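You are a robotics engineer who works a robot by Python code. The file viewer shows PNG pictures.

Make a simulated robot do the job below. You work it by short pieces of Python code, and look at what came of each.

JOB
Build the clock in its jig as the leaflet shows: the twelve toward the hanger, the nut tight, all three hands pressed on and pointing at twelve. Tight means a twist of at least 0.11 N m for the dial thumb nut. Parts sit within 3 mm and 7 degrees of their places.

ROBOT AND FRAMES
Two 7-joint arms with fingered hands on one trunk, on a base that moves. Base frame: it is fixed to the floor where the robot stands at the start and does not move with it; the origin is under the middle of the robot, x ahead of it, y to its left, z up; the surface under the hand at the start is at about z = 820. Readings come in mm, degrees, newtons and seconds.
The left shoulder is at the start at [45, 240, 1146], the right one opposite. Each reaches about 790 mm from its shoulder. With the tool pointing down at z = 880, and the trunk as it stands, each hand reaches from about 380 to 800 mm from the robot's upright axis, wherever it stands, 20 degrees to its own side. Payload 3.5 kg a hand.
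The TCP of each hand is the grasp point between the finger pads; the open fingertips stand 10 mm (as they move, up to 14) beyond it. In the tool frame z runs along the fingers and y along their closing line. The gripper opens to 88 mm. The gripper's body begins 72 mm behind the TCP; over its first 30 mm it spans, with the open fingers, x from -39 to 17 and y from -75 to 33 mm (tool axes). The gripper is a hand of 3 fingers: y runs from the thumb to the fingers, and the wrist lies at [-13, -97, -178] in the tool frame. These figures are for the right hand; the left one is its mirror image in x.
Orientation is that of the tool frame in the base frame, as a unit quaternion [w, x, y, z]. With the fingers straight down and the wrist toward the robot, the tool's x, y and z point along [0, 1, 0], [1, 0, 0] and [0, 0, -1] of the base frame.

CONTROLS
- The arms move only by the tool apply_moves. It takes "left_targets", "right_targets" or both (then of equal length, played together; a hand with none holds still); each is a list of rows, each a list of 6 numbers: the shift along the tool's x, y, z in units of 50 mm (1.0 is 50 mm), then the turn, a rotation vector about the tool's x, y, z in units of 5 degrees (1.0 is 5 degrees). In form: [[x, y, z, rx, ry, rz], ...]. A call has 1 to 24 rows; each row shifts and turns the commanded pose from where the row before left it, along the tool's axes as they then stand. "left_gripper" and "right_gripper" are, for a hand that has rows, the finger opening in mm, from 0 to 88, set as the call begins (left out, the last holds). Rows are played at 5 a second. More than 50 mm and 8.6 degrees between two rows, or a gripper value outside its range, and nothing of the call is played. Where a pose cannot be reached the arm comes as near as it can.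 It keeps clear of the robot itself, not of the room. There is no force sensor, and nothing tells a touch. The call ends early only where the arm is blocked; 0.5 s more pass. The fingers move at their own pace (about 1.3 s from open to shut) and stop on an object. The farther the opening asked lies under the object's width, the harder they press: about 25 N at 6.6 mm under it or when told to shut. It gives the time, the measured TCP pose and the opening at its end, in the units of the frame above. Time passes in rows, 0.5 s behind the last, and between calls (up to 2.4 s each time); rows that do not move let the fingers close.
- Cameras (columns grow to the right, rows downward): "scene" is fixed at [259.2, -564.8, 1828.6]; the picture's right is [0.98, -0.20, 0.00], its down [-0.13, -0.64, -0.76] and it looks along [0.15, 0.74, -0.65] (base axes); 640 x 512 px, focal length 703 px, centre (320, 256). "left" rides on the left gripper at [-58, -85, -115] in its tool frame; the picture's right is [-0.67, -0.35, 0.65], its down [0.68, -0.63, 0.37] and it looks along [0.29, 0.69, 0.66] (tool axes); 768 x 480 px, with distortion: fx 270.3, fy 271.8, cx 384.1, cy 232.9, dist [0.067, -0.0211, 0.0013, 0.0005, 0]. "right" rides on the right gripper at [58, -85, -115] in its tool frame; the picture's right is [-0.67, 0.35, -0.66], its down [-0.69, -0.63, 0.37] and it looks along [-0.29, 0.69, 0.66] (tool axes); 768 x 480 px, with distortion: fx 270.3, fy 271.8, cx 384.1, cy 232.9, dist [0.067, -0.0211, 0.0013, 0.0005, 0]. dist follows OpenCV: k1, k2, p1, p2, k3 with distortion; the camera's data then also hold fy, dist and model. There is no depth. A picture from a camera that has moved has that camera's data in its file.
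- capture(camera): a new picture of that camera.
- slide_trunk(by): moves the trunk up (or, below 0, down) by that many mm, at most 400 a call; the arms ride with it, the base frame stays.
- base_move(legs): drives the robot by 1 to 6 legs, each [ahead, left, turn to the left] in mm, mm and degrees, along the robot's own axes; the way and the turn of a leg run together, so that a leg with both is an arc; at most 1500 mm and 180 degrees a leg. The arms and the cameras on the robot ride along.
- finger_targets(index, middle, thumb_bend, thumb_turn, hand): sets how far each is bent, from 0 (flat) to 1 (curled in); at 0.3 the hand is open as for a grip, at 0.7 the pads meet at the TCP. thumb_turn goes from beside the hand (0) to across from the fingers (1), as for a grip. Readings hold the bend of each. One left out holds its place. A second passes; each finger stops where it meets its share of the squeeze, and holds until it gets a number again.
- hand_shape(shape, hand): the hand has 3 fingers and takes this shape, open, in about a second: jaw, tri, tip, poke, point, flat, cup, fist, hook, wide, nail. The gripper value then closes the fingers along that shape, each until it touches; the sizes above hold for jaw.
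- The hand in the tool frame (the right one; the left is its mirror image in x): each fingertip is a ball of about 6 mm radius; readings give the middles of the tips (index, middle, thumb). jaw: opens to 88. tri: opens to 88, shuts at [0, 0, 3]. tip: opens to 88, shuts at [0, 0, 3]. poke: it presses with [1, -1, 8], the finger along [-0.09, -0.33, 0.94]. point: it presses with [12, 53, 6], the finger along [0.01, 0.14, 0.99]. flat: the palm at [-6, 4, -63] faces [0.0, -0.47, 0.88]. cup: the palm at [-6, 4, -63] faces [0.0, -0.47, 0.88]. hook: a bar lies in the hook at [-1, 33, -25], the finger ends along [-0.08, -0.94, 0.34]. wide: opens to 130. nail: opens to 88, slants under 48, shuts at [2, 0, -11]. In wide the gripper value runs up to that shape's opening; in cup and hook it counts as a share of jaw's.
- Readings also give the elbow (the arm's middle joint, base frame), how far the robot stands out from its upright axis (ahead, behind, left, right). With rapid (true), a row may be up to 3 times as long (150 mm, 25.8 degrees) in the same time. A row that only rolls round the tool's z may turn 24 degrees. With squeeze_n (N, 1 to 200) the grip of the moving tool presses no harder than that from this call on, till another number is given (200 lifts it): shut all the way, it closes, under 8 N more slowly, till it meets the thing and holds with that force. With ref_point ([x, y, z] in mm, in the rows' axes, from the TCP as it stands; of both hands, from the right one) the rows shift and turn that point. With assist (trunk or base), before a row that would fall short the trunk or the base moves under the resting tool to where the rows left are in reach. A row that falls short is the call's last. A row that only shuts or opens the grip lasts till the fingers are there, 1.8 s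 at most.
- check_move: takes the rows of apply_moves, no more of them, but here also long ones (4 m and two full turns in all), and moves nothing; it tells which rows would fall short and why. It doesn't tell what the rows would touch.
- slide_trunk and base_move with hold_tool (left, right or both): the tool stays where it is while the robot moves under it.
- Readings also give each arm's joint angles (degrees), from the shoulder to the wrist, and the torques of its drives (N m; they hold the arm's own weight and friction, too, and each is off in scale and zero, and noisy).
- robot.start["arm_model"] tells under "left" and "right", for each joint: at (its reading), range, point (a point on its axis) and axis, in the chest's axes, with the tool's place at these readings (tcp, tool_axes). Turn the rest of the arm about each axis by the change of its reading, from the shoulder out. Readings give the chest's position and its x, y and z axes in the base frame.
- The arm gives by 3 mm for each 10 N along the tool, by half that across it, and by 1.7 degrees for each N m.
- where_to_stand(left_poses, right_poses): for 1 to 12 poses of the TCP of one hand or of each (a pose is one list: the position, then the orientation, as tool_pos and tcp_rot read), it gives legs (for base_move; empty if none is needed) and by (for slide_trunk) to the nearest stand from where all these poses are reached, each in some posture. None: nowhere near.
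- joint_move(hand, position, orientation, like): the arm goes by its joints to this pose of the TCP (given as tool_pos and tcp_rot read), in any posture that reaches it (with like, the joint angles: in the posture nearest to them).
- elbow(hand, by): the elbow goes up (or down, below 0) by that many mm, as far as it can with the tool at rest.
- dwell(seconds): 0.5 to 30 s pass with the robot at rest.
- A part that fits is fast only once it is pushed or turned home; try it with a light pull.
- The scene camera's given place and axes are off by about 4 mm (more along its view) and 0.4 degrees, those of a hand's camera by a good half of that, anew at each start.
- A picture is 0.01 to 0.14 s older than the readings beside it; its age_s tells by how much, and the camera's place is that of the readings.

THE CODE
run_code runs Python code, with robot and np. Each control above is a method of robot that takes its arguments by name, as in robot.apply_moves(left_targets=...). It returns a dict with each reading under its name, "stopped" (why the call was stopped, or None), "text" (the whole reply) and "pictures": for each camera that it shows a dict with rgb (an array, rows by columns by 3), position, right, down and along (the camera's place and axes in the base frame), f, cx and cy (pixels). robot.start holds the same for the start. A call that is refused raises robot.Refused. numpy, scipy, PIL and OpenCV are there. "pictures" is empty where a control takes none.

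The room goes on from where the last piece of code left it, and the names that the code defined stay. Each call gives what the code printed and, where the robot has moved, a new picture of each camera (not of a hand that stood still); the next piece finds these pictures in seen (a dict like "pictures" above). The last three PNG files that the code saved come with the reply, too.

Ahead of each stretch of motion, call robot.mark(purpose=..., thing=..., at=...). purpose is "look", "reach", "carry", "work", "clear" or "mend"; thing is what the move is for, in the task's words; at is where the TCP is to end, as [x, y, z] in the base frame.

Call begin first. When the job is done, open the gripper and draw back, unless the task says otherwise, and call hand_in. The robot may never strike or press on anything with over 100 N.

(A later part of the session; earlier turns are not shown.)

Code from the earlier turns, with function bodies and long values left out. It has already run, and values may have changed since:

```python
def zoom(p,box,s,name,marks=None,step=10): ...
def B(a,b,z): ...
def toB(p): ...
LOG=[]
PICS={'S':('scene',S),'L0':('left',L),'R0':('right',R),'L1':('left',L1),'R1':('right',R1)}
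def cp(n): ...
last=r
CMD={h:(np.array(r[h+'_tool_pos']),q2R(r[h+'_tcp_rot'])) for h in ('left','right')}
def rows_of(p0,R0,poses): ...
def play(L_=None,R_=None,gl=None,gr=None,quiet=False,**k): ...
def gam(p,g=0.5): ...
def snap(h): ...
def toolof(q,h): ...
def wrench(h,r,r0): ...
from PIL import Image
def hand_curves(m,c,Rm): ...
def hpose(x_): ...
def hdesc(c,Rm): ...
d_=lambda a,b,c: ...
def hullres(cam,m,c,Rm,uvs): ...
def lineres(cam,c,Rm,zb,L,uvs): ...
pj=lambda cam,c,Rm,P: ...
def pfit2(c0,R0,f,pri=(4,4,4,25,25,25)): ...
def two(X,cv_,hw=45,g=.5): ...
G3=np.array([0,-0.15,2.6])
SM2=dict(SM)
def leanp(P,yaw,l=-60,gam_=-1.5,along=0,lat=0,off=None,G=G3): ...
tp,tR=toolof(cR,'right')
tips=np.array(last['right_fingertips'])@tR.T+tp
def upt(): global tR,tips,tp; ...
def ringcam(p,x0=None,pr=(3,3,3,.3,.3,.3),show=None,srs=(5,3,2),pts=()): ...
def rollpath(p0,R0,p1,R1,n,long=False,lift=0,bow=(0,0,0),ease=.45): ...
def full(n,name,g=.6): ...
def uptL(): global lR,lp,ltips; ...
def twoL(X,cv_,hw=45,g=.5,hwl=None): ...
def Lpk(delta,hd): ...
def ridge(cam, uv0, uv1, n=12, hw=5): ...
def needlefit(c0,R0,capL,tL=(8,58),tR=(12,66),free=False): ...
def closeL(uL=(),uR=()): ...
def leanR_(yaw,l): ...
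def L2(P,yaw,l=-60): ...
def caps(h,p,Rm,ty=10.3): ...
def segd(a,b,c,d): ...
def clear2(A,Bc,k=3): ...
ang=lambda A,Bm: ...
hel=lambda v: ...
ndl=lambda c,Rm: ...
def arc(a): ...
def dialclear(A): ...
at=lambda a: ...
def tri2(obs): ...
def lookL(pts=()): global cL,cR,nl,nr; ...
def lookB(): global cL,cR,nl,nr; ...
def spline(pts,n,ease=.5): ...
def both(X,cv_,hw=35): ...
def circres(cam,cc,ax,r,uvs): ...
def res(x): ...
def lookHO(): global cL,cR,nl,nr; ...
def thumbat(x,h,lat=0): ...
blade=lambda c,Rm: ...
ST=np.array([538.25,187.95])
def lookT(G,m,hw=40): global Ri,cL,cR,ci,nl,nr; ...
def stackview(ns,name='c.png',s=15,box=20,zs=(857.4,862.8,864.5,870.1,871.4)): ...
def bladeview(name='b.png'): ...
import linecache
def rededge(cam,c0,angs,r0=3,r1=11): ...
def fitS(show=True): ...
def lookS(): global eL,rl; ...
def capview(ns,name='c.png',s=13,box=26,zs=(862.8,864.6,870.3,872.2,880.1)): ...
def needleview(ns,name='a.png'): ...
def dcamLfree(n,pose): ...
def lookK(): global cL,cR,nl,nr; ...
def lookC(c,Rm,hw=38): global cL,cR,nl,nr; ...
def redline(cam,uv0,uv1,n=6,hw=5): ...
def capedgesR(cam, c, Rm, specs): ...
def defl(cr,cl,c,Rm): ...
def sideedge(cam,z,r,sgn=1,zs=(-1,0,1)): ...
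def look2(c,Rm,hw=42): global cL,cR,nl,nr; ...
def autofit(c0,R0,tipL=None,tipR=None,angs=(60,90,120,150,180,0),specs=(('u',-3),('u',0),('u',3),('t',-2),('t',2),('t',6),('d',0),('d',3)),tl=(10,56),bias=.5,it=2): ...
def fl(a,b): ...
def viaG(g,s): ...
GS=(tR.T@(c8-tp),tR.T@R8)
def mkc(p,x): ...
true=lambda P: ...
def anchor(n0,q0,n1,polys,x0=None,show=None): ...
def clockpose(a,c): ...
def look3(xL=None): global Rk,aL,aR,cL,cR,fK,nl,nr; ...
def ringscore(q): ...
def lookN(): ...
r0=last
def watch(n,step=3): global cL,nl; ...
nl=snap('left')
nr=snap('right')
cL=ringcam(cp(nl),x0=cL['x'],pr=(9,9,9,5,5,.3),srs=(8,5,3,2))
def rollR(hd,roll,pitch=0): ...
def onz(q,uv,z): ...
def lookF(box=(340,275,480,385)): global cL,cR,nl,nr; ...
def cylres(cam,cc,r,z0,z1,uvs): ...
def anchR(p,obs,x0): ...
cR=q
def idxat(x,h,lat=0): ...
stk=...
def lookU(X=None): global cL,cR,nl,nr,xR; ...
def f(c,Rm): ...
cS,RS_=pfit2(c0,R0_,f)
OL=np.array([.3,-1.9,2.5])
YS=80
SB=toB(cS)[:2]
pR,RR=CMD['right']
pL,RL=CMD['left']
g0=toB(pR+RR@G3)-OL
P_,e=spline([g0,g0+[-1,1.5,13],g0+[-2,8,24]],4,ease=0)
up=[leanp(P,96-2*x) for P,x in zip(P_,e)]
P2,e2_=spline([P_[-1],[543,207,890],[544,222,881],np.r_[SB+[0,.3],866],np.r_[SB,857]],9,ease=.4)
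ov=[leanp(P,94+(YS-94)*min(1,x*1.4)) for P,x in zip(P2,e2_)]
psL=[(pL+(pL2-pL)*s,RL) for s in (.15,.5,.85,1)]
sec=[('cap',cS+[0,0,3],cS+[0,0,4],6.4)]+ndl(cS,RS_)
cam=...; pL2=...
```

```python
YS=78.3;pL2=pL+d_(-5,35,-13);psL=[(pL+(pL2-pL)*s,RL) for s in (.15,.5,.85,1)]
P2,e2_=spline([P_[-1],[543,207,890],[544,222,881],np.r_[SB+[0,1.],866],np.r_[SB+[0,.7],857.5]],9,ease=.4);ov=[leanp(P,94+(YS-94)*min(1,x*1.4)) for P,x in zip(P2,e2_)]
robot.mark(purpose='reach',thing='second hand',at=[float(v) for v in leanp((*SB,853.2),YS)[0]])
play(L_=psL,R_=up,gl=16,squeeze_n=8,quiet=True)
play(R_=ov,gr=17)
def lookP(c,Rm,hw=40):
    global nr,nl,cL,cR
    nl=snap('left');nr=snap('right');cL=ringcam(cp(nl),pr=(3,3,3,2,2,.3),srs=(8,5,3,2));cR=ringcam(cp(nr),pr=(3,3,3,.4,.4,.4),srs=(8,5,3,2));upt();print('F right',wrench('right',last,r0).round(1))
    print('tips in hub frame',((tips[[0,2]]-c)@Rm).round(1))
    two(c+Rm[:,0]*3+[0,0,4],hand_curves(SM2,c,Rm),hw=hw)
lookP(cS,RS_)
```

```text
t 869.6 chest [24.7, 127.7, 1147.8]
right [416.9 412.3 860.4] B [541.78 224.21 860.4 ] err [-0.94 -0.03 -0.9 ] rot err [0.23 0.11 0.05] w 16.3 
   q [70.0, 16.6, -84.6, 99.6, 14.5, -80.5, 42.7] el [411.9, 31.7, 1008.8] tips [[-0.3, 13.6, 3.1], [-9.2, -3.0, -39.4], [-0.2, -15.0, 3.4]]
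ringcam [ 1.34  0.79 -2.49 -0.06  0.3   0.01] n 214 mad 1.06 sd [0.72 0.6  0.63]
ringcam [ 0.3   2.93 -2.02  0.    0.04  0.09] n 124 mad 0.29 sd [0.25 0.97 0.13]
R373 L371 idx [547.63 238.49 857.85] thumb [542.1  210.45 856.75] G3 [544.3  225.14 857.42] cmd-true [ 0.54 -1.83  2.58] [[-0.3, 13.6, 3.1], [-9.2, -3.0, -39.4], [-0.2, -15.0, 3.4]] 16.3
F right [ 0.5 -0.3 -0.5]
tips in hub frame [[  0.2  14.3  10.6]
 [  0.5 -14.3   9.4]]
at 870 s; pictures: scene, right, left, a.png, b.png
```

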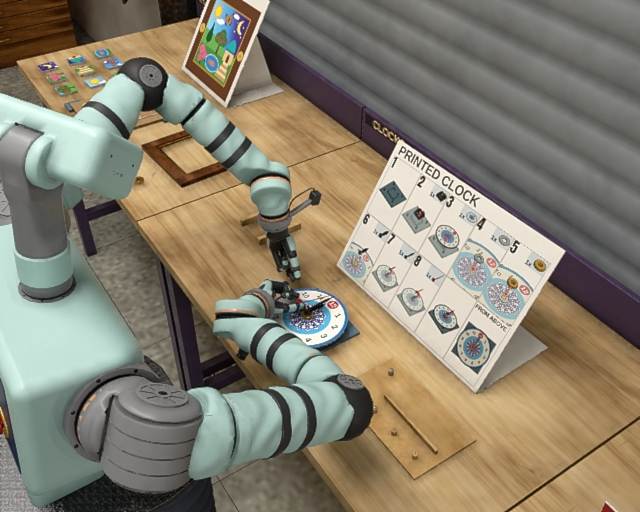

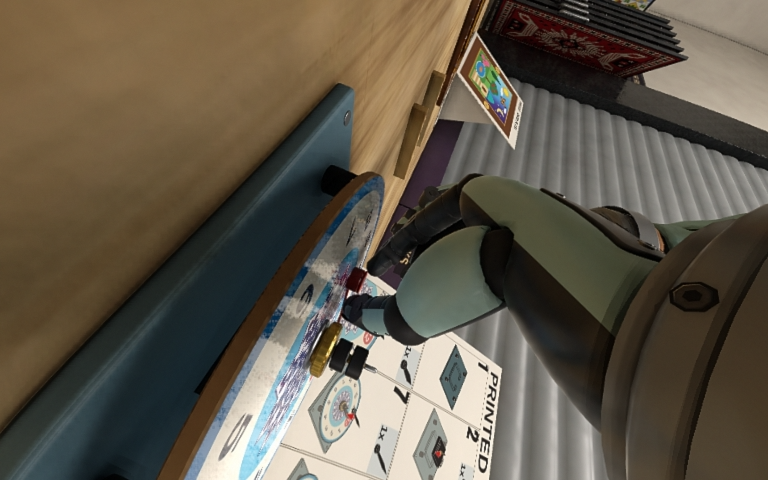

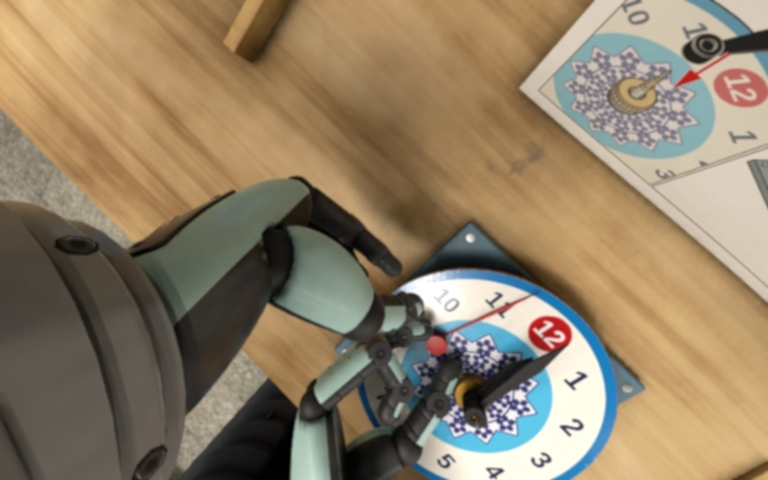

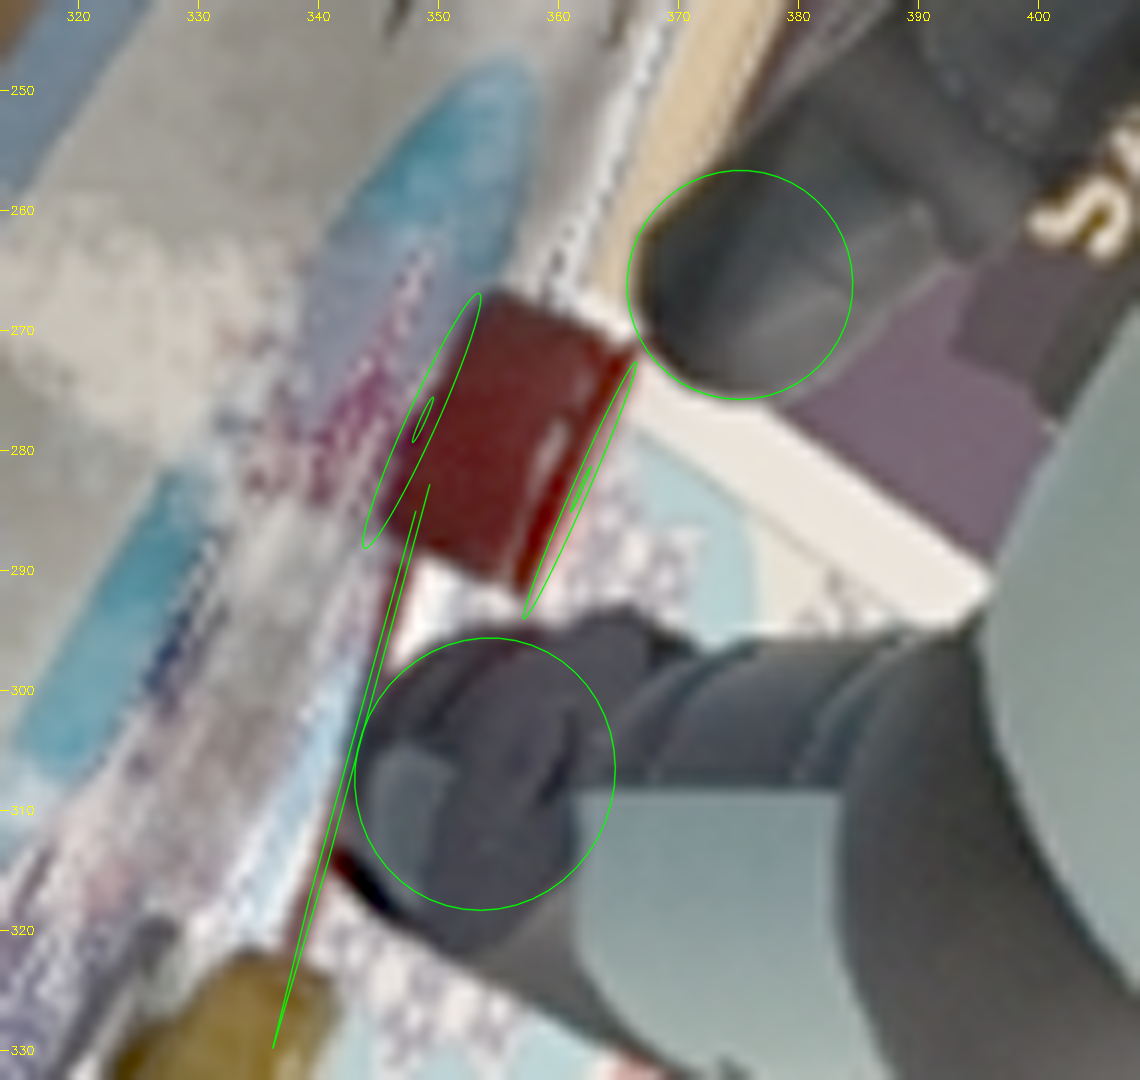

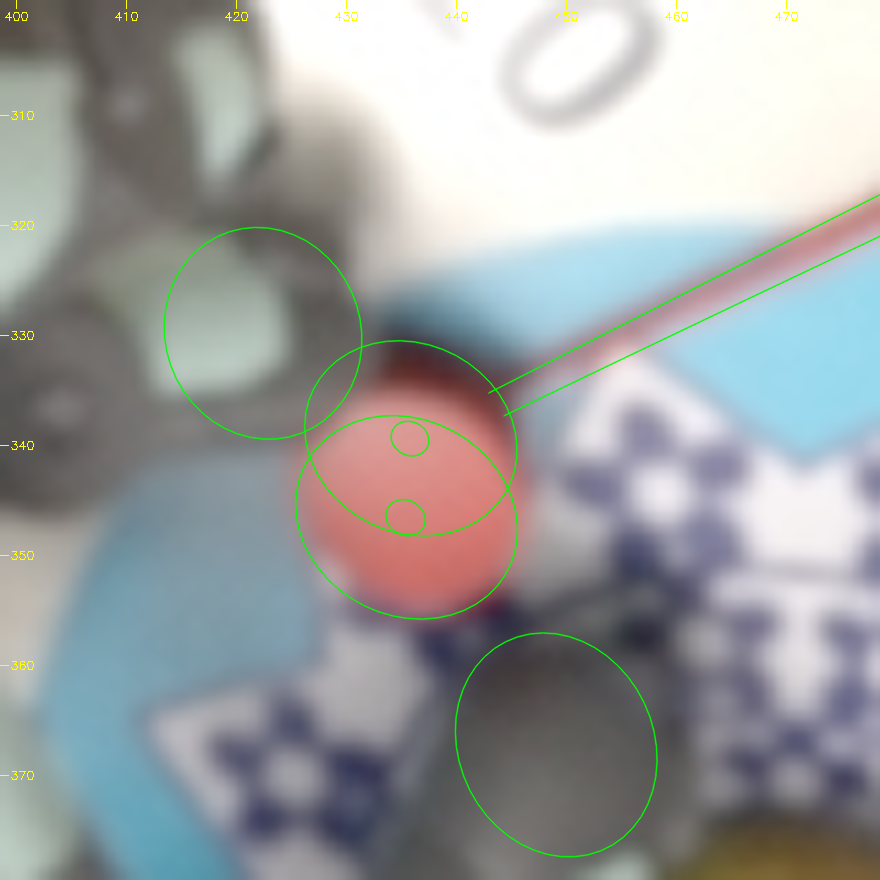

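```python
pR,RR=CMD['right'];Pc=toB(pR+RR@G3)
ps=[leanp(Pc+np.array([-.4,.35,-4.1])*s,YS,gam_=-1.5+1.0*s,off=(0,0,0)) for s in (.5,.85,1)]
play(R_=ps,quiet=True)
pR,RR=CMD['right']
play(R_=[(pR,RR)]*5,gr=0,squeeze_n=4)
lookP(cS,RS_)
```

```text
t 871.9 chest [24.7, 127.8, 1147.8]
right [416.5 413.5 857.2] B [541.86 225.48 857.2 ] err [-0.83  0.98 -0.  ] rot err [-0.04 -0.08 -0.03] w 9.6 
   q [70.1, 16.0, -84.8, 98.8, 15.5, -80.9, 41.9] el [409.5, 35.7, 1007.9] tips [[0.2, 10.0, 3.0], [-8.3, -3.6, -45.0], [0.1, -10.9, 2.5]]
ringcam [ 1.26  0.63 -2.51 -0.05  0.28  0.01] n 215 mad 0.97 sd [0.71 0.6  0.64]
ringcam [ 1.48  1.65 -0.46  0.05  0.12  0.05] n 104 mad 0.26 sd [0.37 0.95 0.16]
R374 L372 idx [546.42 236.37 853.23] thumb [541.84 215.97 853.37] G3 [544.14 226.47 853.51] cmd-true [ 0.3  -2.81  2.39] [[0.2, 10.0, 3.0], [-8.3, -3.6, -45.0], [0.1, -10.9, 2.5]] 9.6
F right [ 0.9 -0.3 -1. ]
tips in hub frame [[-0.6 12.   5.9]
 [-0.9 -8.9  6.1]]
at 872 s; pictures: scene, right, a.png, b.png
```

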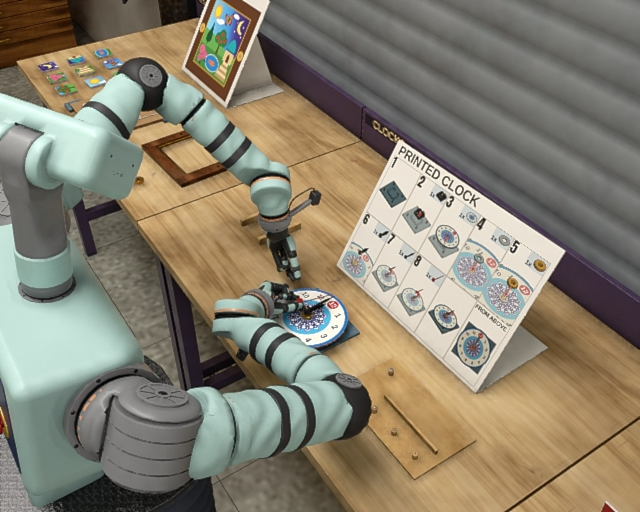

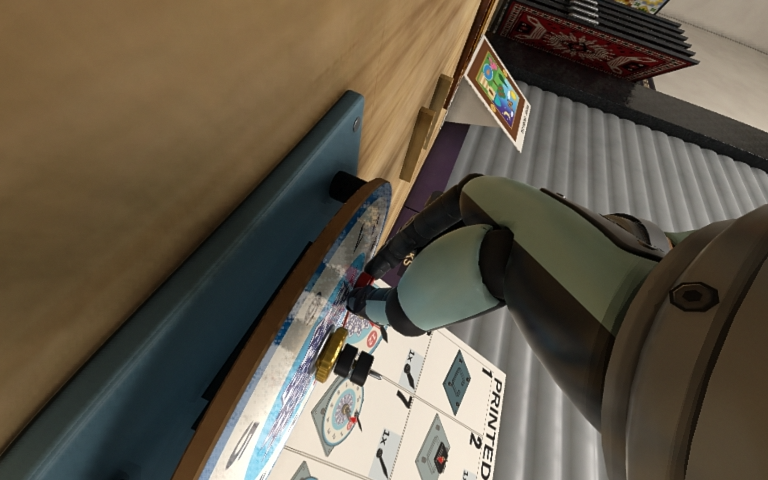

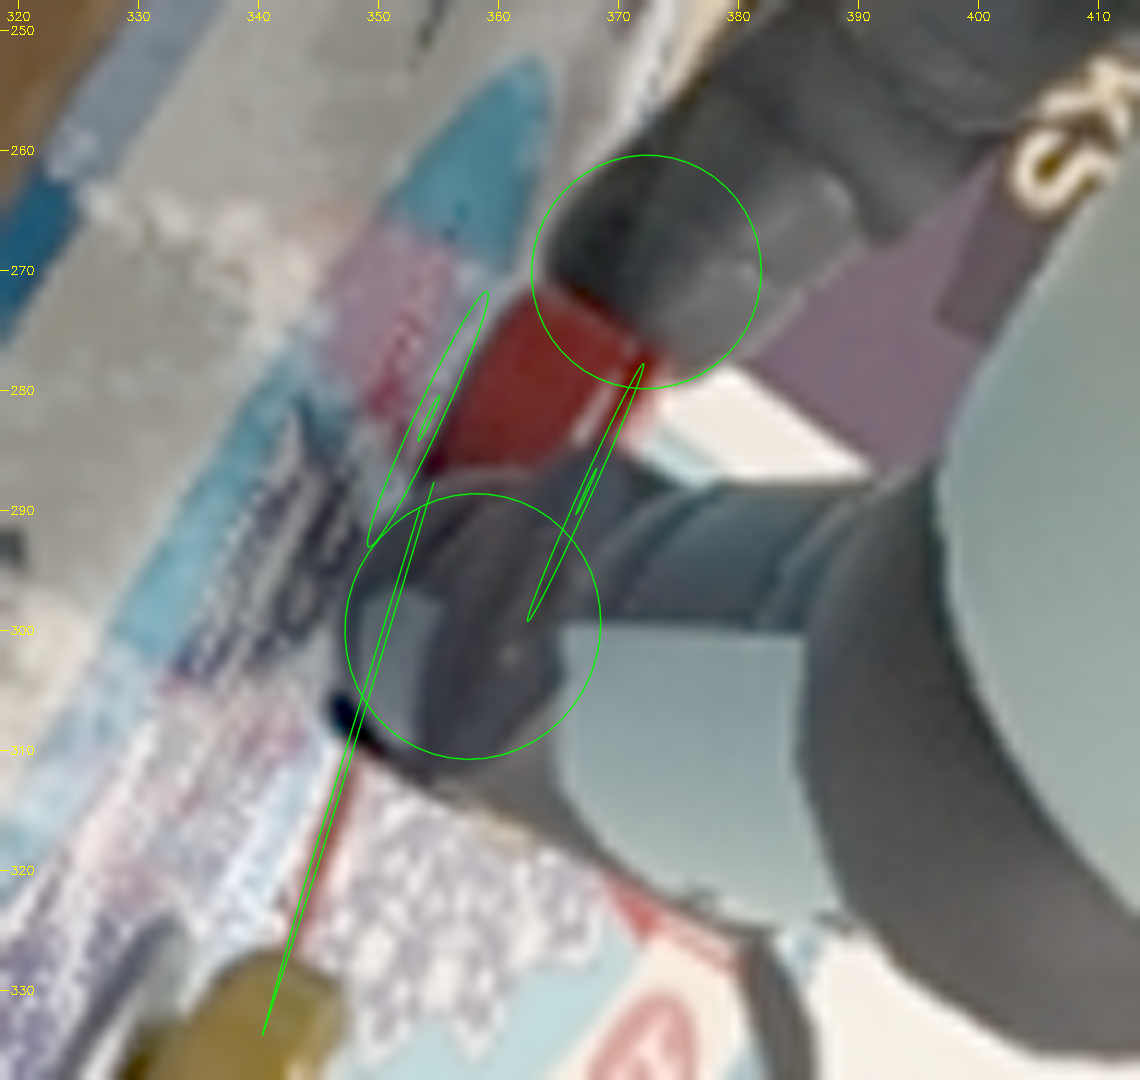

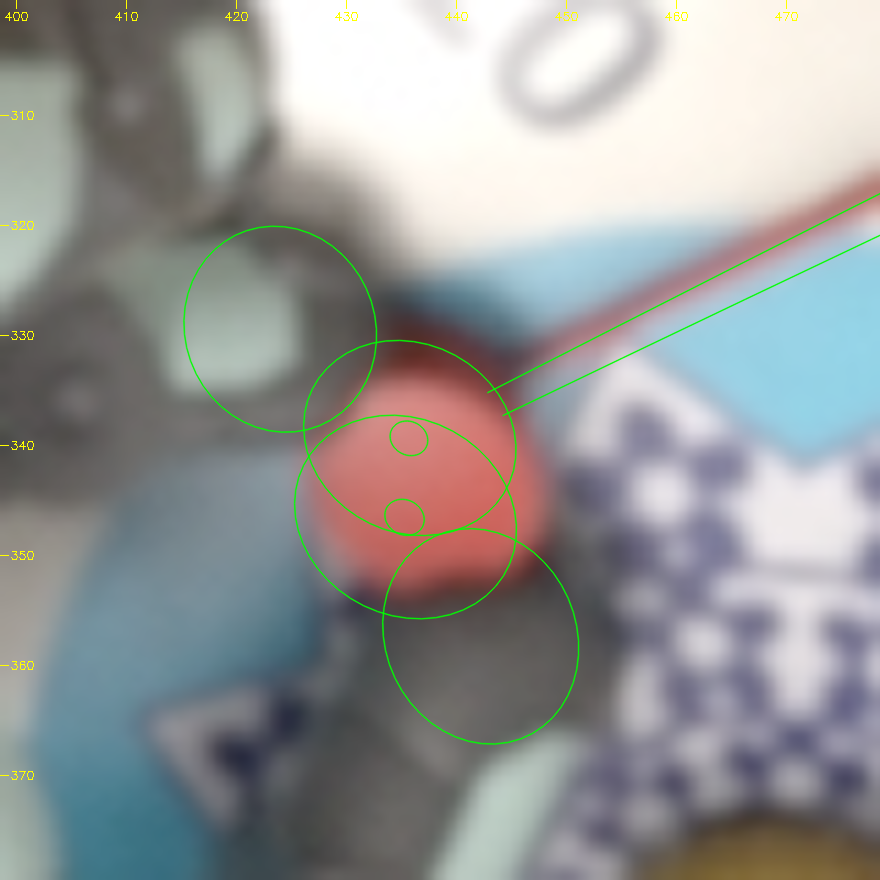

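```python
Image.fromarray(zoom(gam(cR,.5),(340,260,385,330),15,None)).save('a.png')
Image.fromarray(zoom(gam(cL,.7),(410,315,470,375),15,None)).save('b.png')
eL=rededge(cL,(437.5,344),[0,20,40,130,150,170,190,300,330],r0=6,r1=14);print(eL.round(1))
rl=redline(cL,(452,330),(520,298),7,hw=4);print(rl.round(1))
Image.fromarray(zoom(gam(cL,.7),(490,275,550,325),15,None,marks=rl)).save('c.png')
```

```text
[[447.7 344. ]
 [447.3 347.6]
 [445.4 350.6]
 [431.3 351.3]
 [428.7 349.1]
 [427.1 345.8]
 [426.7 342.1]
 [442.5 335.4]
 [446.3 338.9]]
[[452.1 330.2]
 [463.2 324.4]
 [474.3 318.6]
 [485.8 313.7]
 [497.2 308.4]
 [508.6 303.2]
 [519.9 297.8]]
at 872 s; pictures: a.png, b.png, c.png
```

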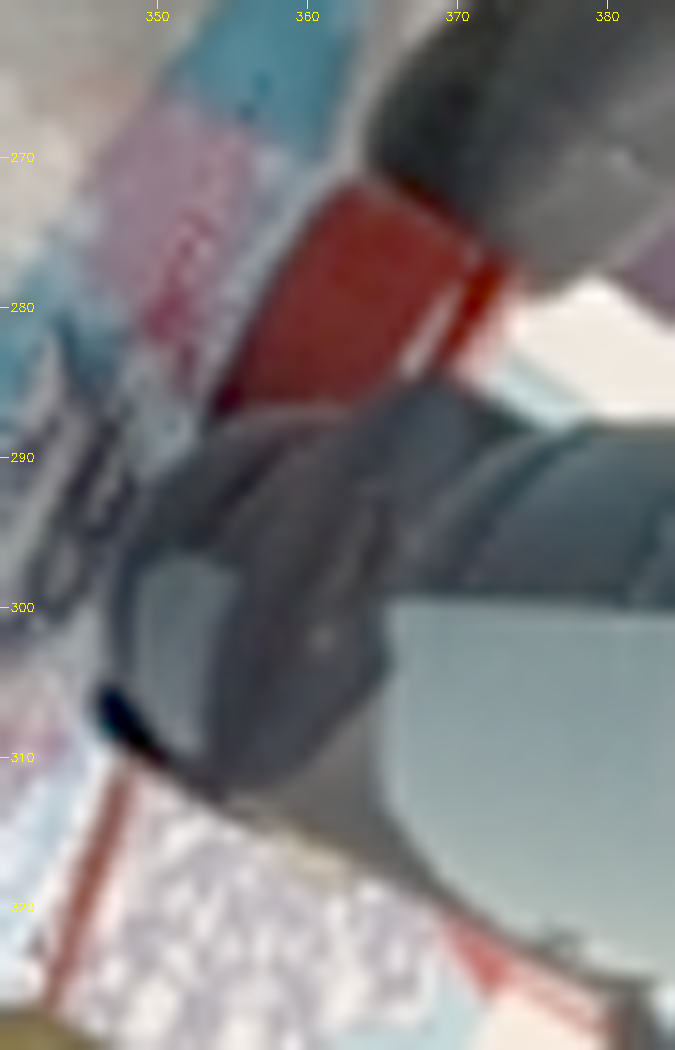

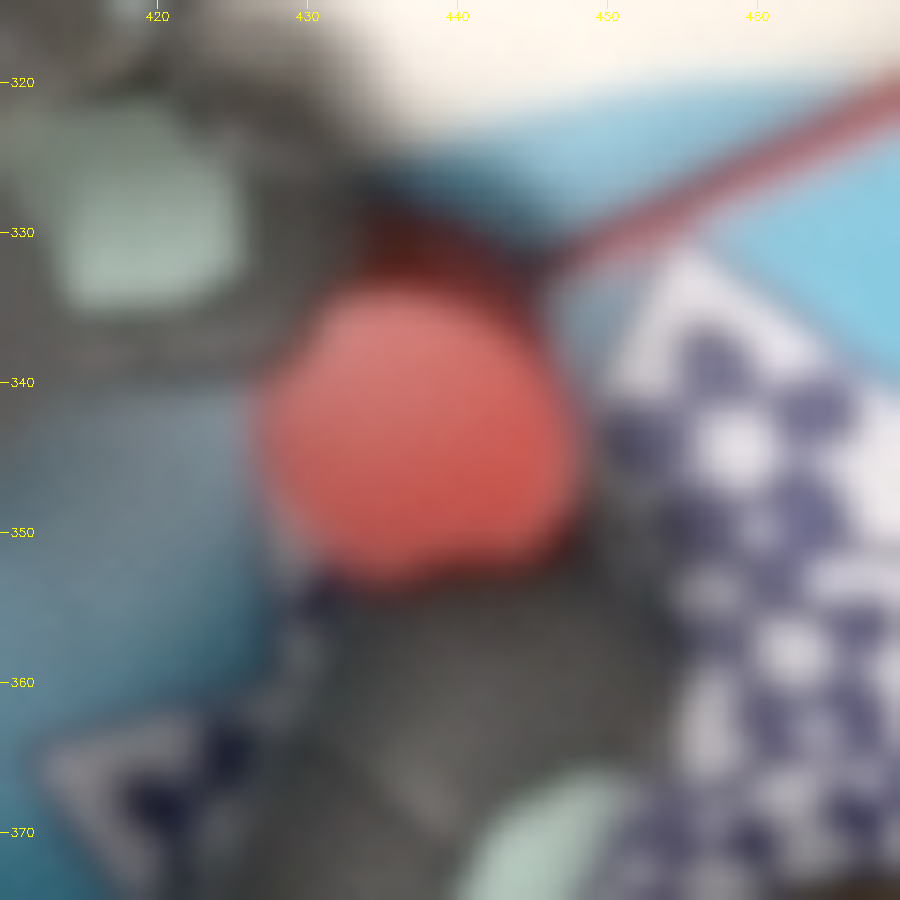

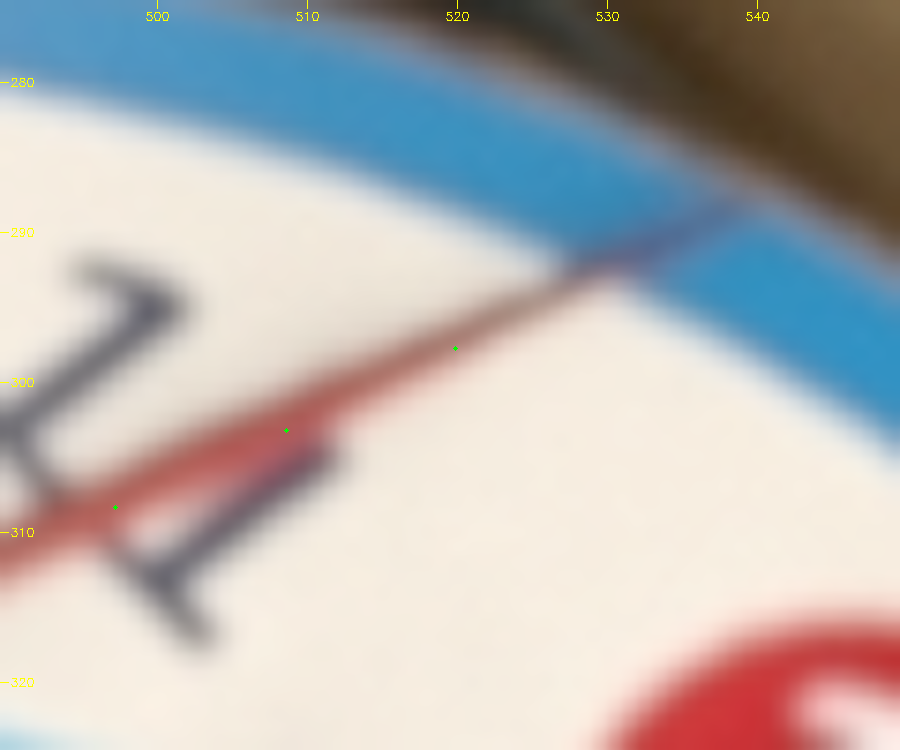

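```python
print('old GS',GS[0].round(2),'cap centre at grip height in tool',(GS[0]+GS[1]@[0,0,6]).round(2),'\n',GS[1].round(2))
def f(c,Rm):
    return np.r_[(hullres(cL,SM2,c,Rm,eL[[1,2,3,4,5,6]])-.6)/.4,(hullres(cL,SM2,c,Rm,eL[[0]])-.6)/.6,circres(cL,c+Rm[:,2]*7.9,Rm[:,2],6.2,[(436,334.2),(442.5,336)])/.7,lineres(cL,c,Rm,.94,62,rl)/.4,(pj(cL,c,Rm,[68,0,.94])-[538.5,288.3])/1.5,
      hullres(cR,SM2,c,Rm,[(361,272.7),(358,277.5),(354,285),(366,272.8),(370,275.5),(373.5,279.5),(371.5,283.5)])/.5,lineres(cR,c,Rm,.94,62,np.array([(347.5,312),(345.3,319),(343.2,326)]))/.4]
c1,R1=pfit2(cS,RS_,f)
print('tips in hub frame',((tips[[0,2]]-c1)@R1).round(1))
Gn=(tR.T@(c1-tp),tR.T@R1);print('new',(Gn[0]+Gn[1]@[0,0,6]).round(2),'\n',Gn[1].round(2))
two(c1+R1[:,0]*3+[0,0,4],hand_curves(SM2,c1,R1),hw=35)
ts_=[(r['t'],r['right_gripper_width'],r['right_fingertips'][0],r['right_fingertips'][2]) for r in LOG if 8<r['right_gripper_width']<11.5 and r['right_shape']=='tip' and r['t']>560]
for x in ts_[:24]:print(x)
old=[n for n,(h,p) in PICS.items() if h=='right' and int(n[1:])>190 and np.linalg.norm(toB(toolof(cp(n),'right')[0])-[537,188,888])<7];print(old)
```

```text
old GS [2.21 0.03 2.89] cap centre at grip height in tool [-2.89 -1.11 -0.05] 
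 [[-0.53 -0.03 -0.85]
 [ 0.25  0.95 -0.19]
 [ 0.81 -0.32 -0.49]]
foot [546.92 225.74 848.08] heading -12.7 blade rise -0.9 axis [ 0.01 -0.02  1.  ] 
  sd [0.1 0.2 0.1 1.8 0.4 0.3] res [ 0.8  1.1  0.6  0.4 -0.4 -1.3  0.1  0.2  0.6  0.7 -0.4 -1.4 -0.2  0.   0.5  0.2  0.4  0.2  0.6 -0.4  0.1  3.4  2.   0.1 -0.5  0.6  0.1 -0.7]
tips in hub frame [[ -2.9  10.3   5. ]
 [ -2.9 -10.6   5.4]]
new [-1.98 -0.38  4.88] 
 [[-0.49 -0.01 -0.87]
 [-0.02  1.   -0.  ]
 [ 0.87  0.02 -0.49]]
(680.2, 9.2, [0.7, 10.3, 2.8], [-0.3, -11.0, 1.7])
(681.7, 9.5, [0.7, 10.3, 2.8], [-0.3, -11.0, 1.7])
(690.4, 9.9, [0.0, 11.5, 4.3], [0.1, -11.7, 2.3])
(693.9, 10.3, [2.3, 10.1, 3.4], [0.6, -11.6, 1.7])
(699.0, 11.4, [-0.1, 11.2, 3.5], [0.7, -10.5, 2.3])
(713.2, 8.1, [1.5, 9.3, 4.2], [0.8, -11.1, 2.6])
(795.8, 9.0, [0.7, 10.4, 2.8], [-1.1, -10.6, 1.9])
(871.9, 9.6, [0.2, 10.0, 3.0], [0.1, -10.9, 2.5])
['R218', 'R264', 'R299', 'R300', 'R308', 'R309', 'R310', 'R311', 'R313', 'R314', 'R315', 'R330', 'R331', 'R334', 'R335', 'R342', 'R345', 'R347', 'R348']
at 872 s; pictures: a.png, b.png
```

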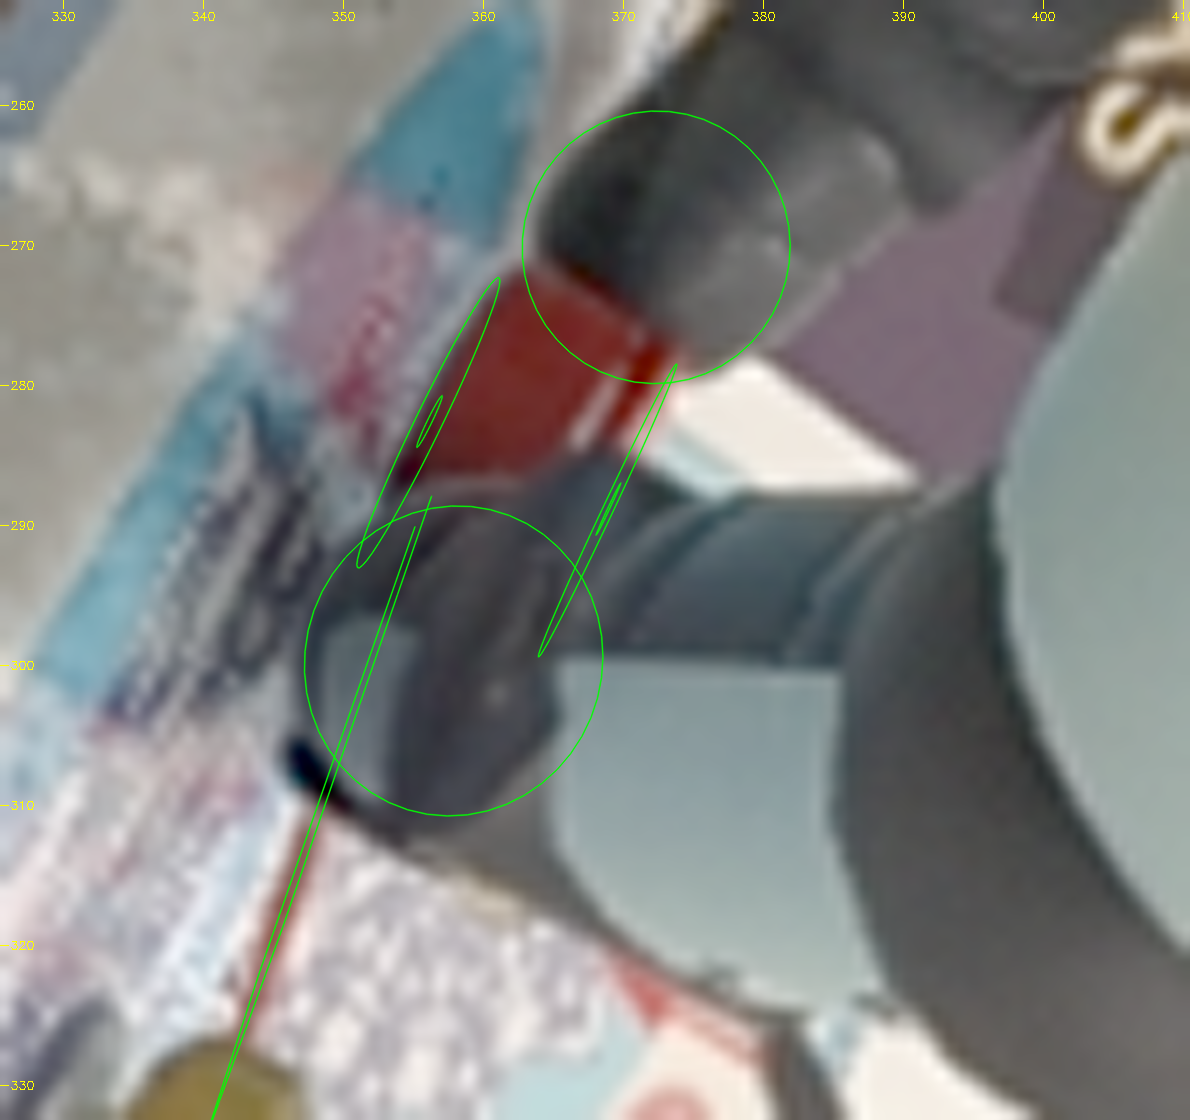

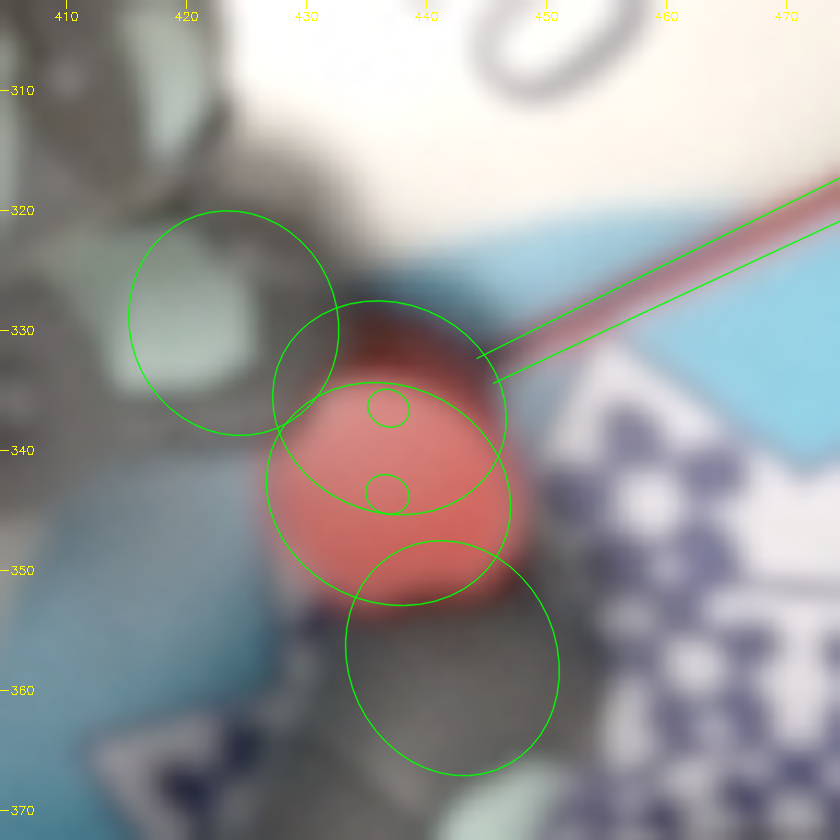

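```python
pR,RR=CMD['right'];a_=R1[:,0].copy();a_[2]=0
robot.mark(purpose='mend',thing='second hand (centre the pinch)',at=[float(v) for v in pR+a_*2.6])
play(R_=[(pR+a_*2.6*s+[0,0,.35*s],RR) for s in (0,0,.4,.8,1)],gr=15)
cS,RS_=hpose([546.7,225.6,847.5,-12.5,0,0])
lookP(cS,RS_,35)
```

```text
t 874.1 chest [24.7, 127.8, 1147.8]
right [418.4 413.3 855.8] B [543.55 224.57 855.8 ] err [-1.5   0.35 -1.75] rot err [-0.04 -0.08 -0.03] w 12.8 
   q [70.2, 16.2, -84.8, 98.6, 15.4, -80.3, 41.7] el [412.1, 32.3, 1011.4] tips [[-0.4, 13.0, 3.4], [-8.1, -3.3, -40.6], [0.7, -14.6, 2.8]]
ringcam [ 1.45  0.47 -2.65 -0.04  0.36  0.02] n 211 mad 1.05 sd [0.71 0.6  0.61]
ringcam [-0.34  0.87 -0.4   0.03  0.11  0.04] n 107 mad 0.30 sd [0.33 0.92 0.15]
R375 L373 idx [550.32 238.33 853.71] thumb [543.71 211.53 852.79] G3 [546.8  225.63 853.64] cmd-true [ 0.18 -2.54  2.61] [[-0.4, 13.0, 3.4], [-8.1, -3.3, -40.6], [0.7, -14.6, 2.8]] 12.8
F right [-0.1 -1.  -0.4]
tips in hub frame [[  0.8  13.2   6.2]
 [  0.1 -14.4   5.3]]
at 874 s; pictures: scene, right, a.png, b.png
```

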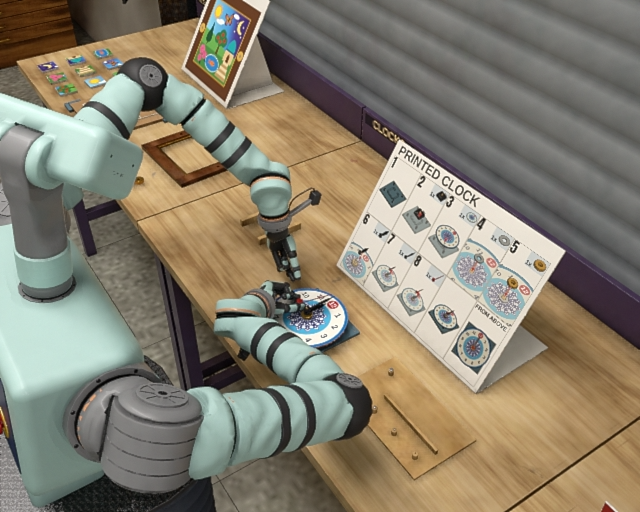

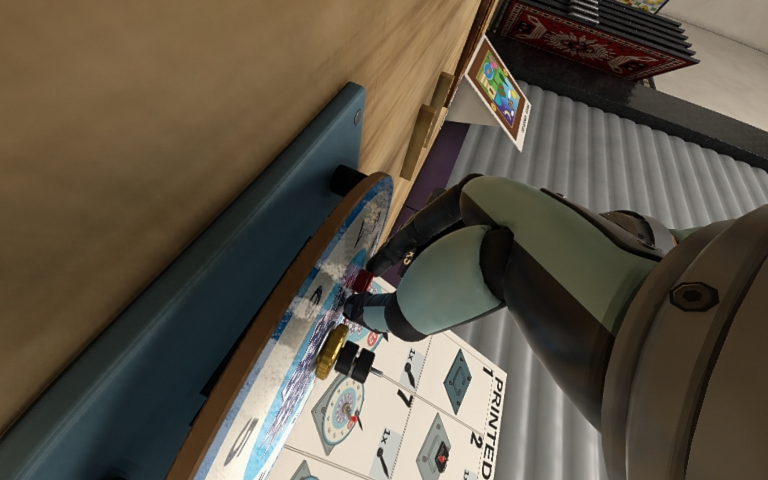

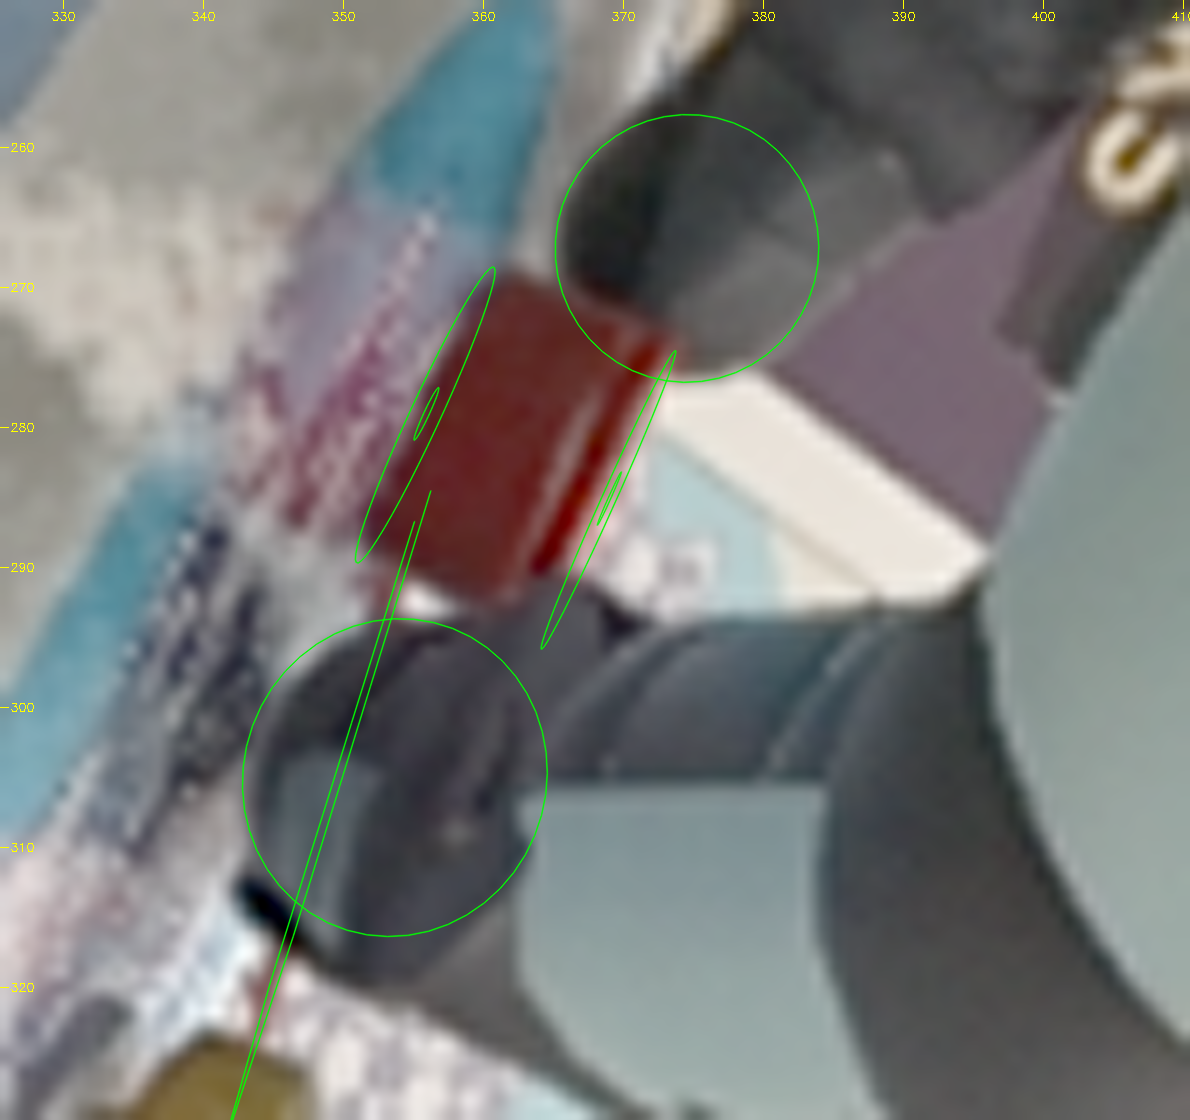

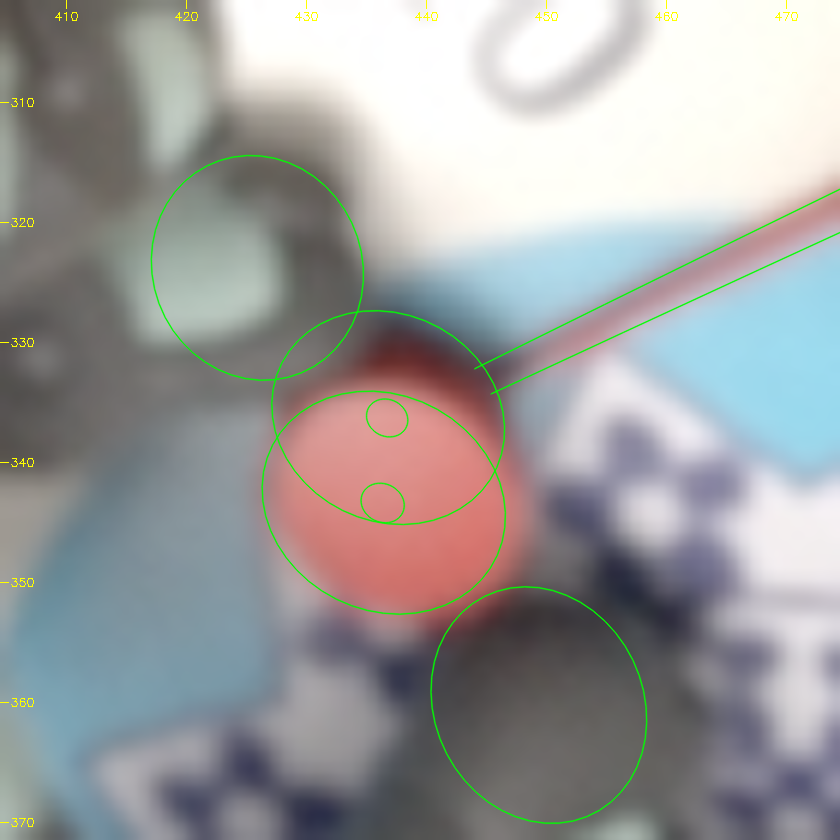

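```python
pR,RR=CMD['right']
play(R_=[(pR+a_*.65+d_(0,.2,0),RR)],quiet=True)
pR,RR=CMD['right']
play(R_=[(pR,RR)]*4,gr=0,squeeze_n=4)
lookP(cS,RS_,35)
```

```text
t 875.8 chest [24.7, 127.8, 1147.8]
right [418.8 413.5 856.1] B [543.99 224.61 856.1 ] err [-1.66  0.25 -1.45] rot err [-0.04 -0.08 -0.03] w 1.7 
   q [70.3, 16.2, -84.8, 98.6, 15.5, -80.3, 41.7] el [413.6, 32.6, 1013.5] tips [[0.2, 9.9, 4.4], [-6.1, -2.7, -45.5], [-0.7, -11.2, 3.7]]
ringcam [ 1.7   0.27 -2.85 -0.06  0.43  0.02] n 210 mad 0.91 sd [0.71 0.61 0.62]
ringcam [-0.51  0.69 -0.43  0.    0.12  0.03] n 108 mad 0.31 sd [0.32 0.91 0.15]
R376 L374 idx [550.53 235.03 852.94] thumb [546.12 214.38 853.88] G3 [547.07 225.47 853.92] cmd-true [ 0.54 -2.32  2.33] [[0.2, 9.9, 4.4], [-6.1, -2.7, -45.5], [-0.7, -11.2, 3.7]] 1.7
F right [ 0.6 -0.3 -0.5]
tips in hub frame [[  1.7  10.    5.4]
 [  1.9 -11.1   6.4]]
at 876 s; pictures: scene, right, a.png, b.png
```

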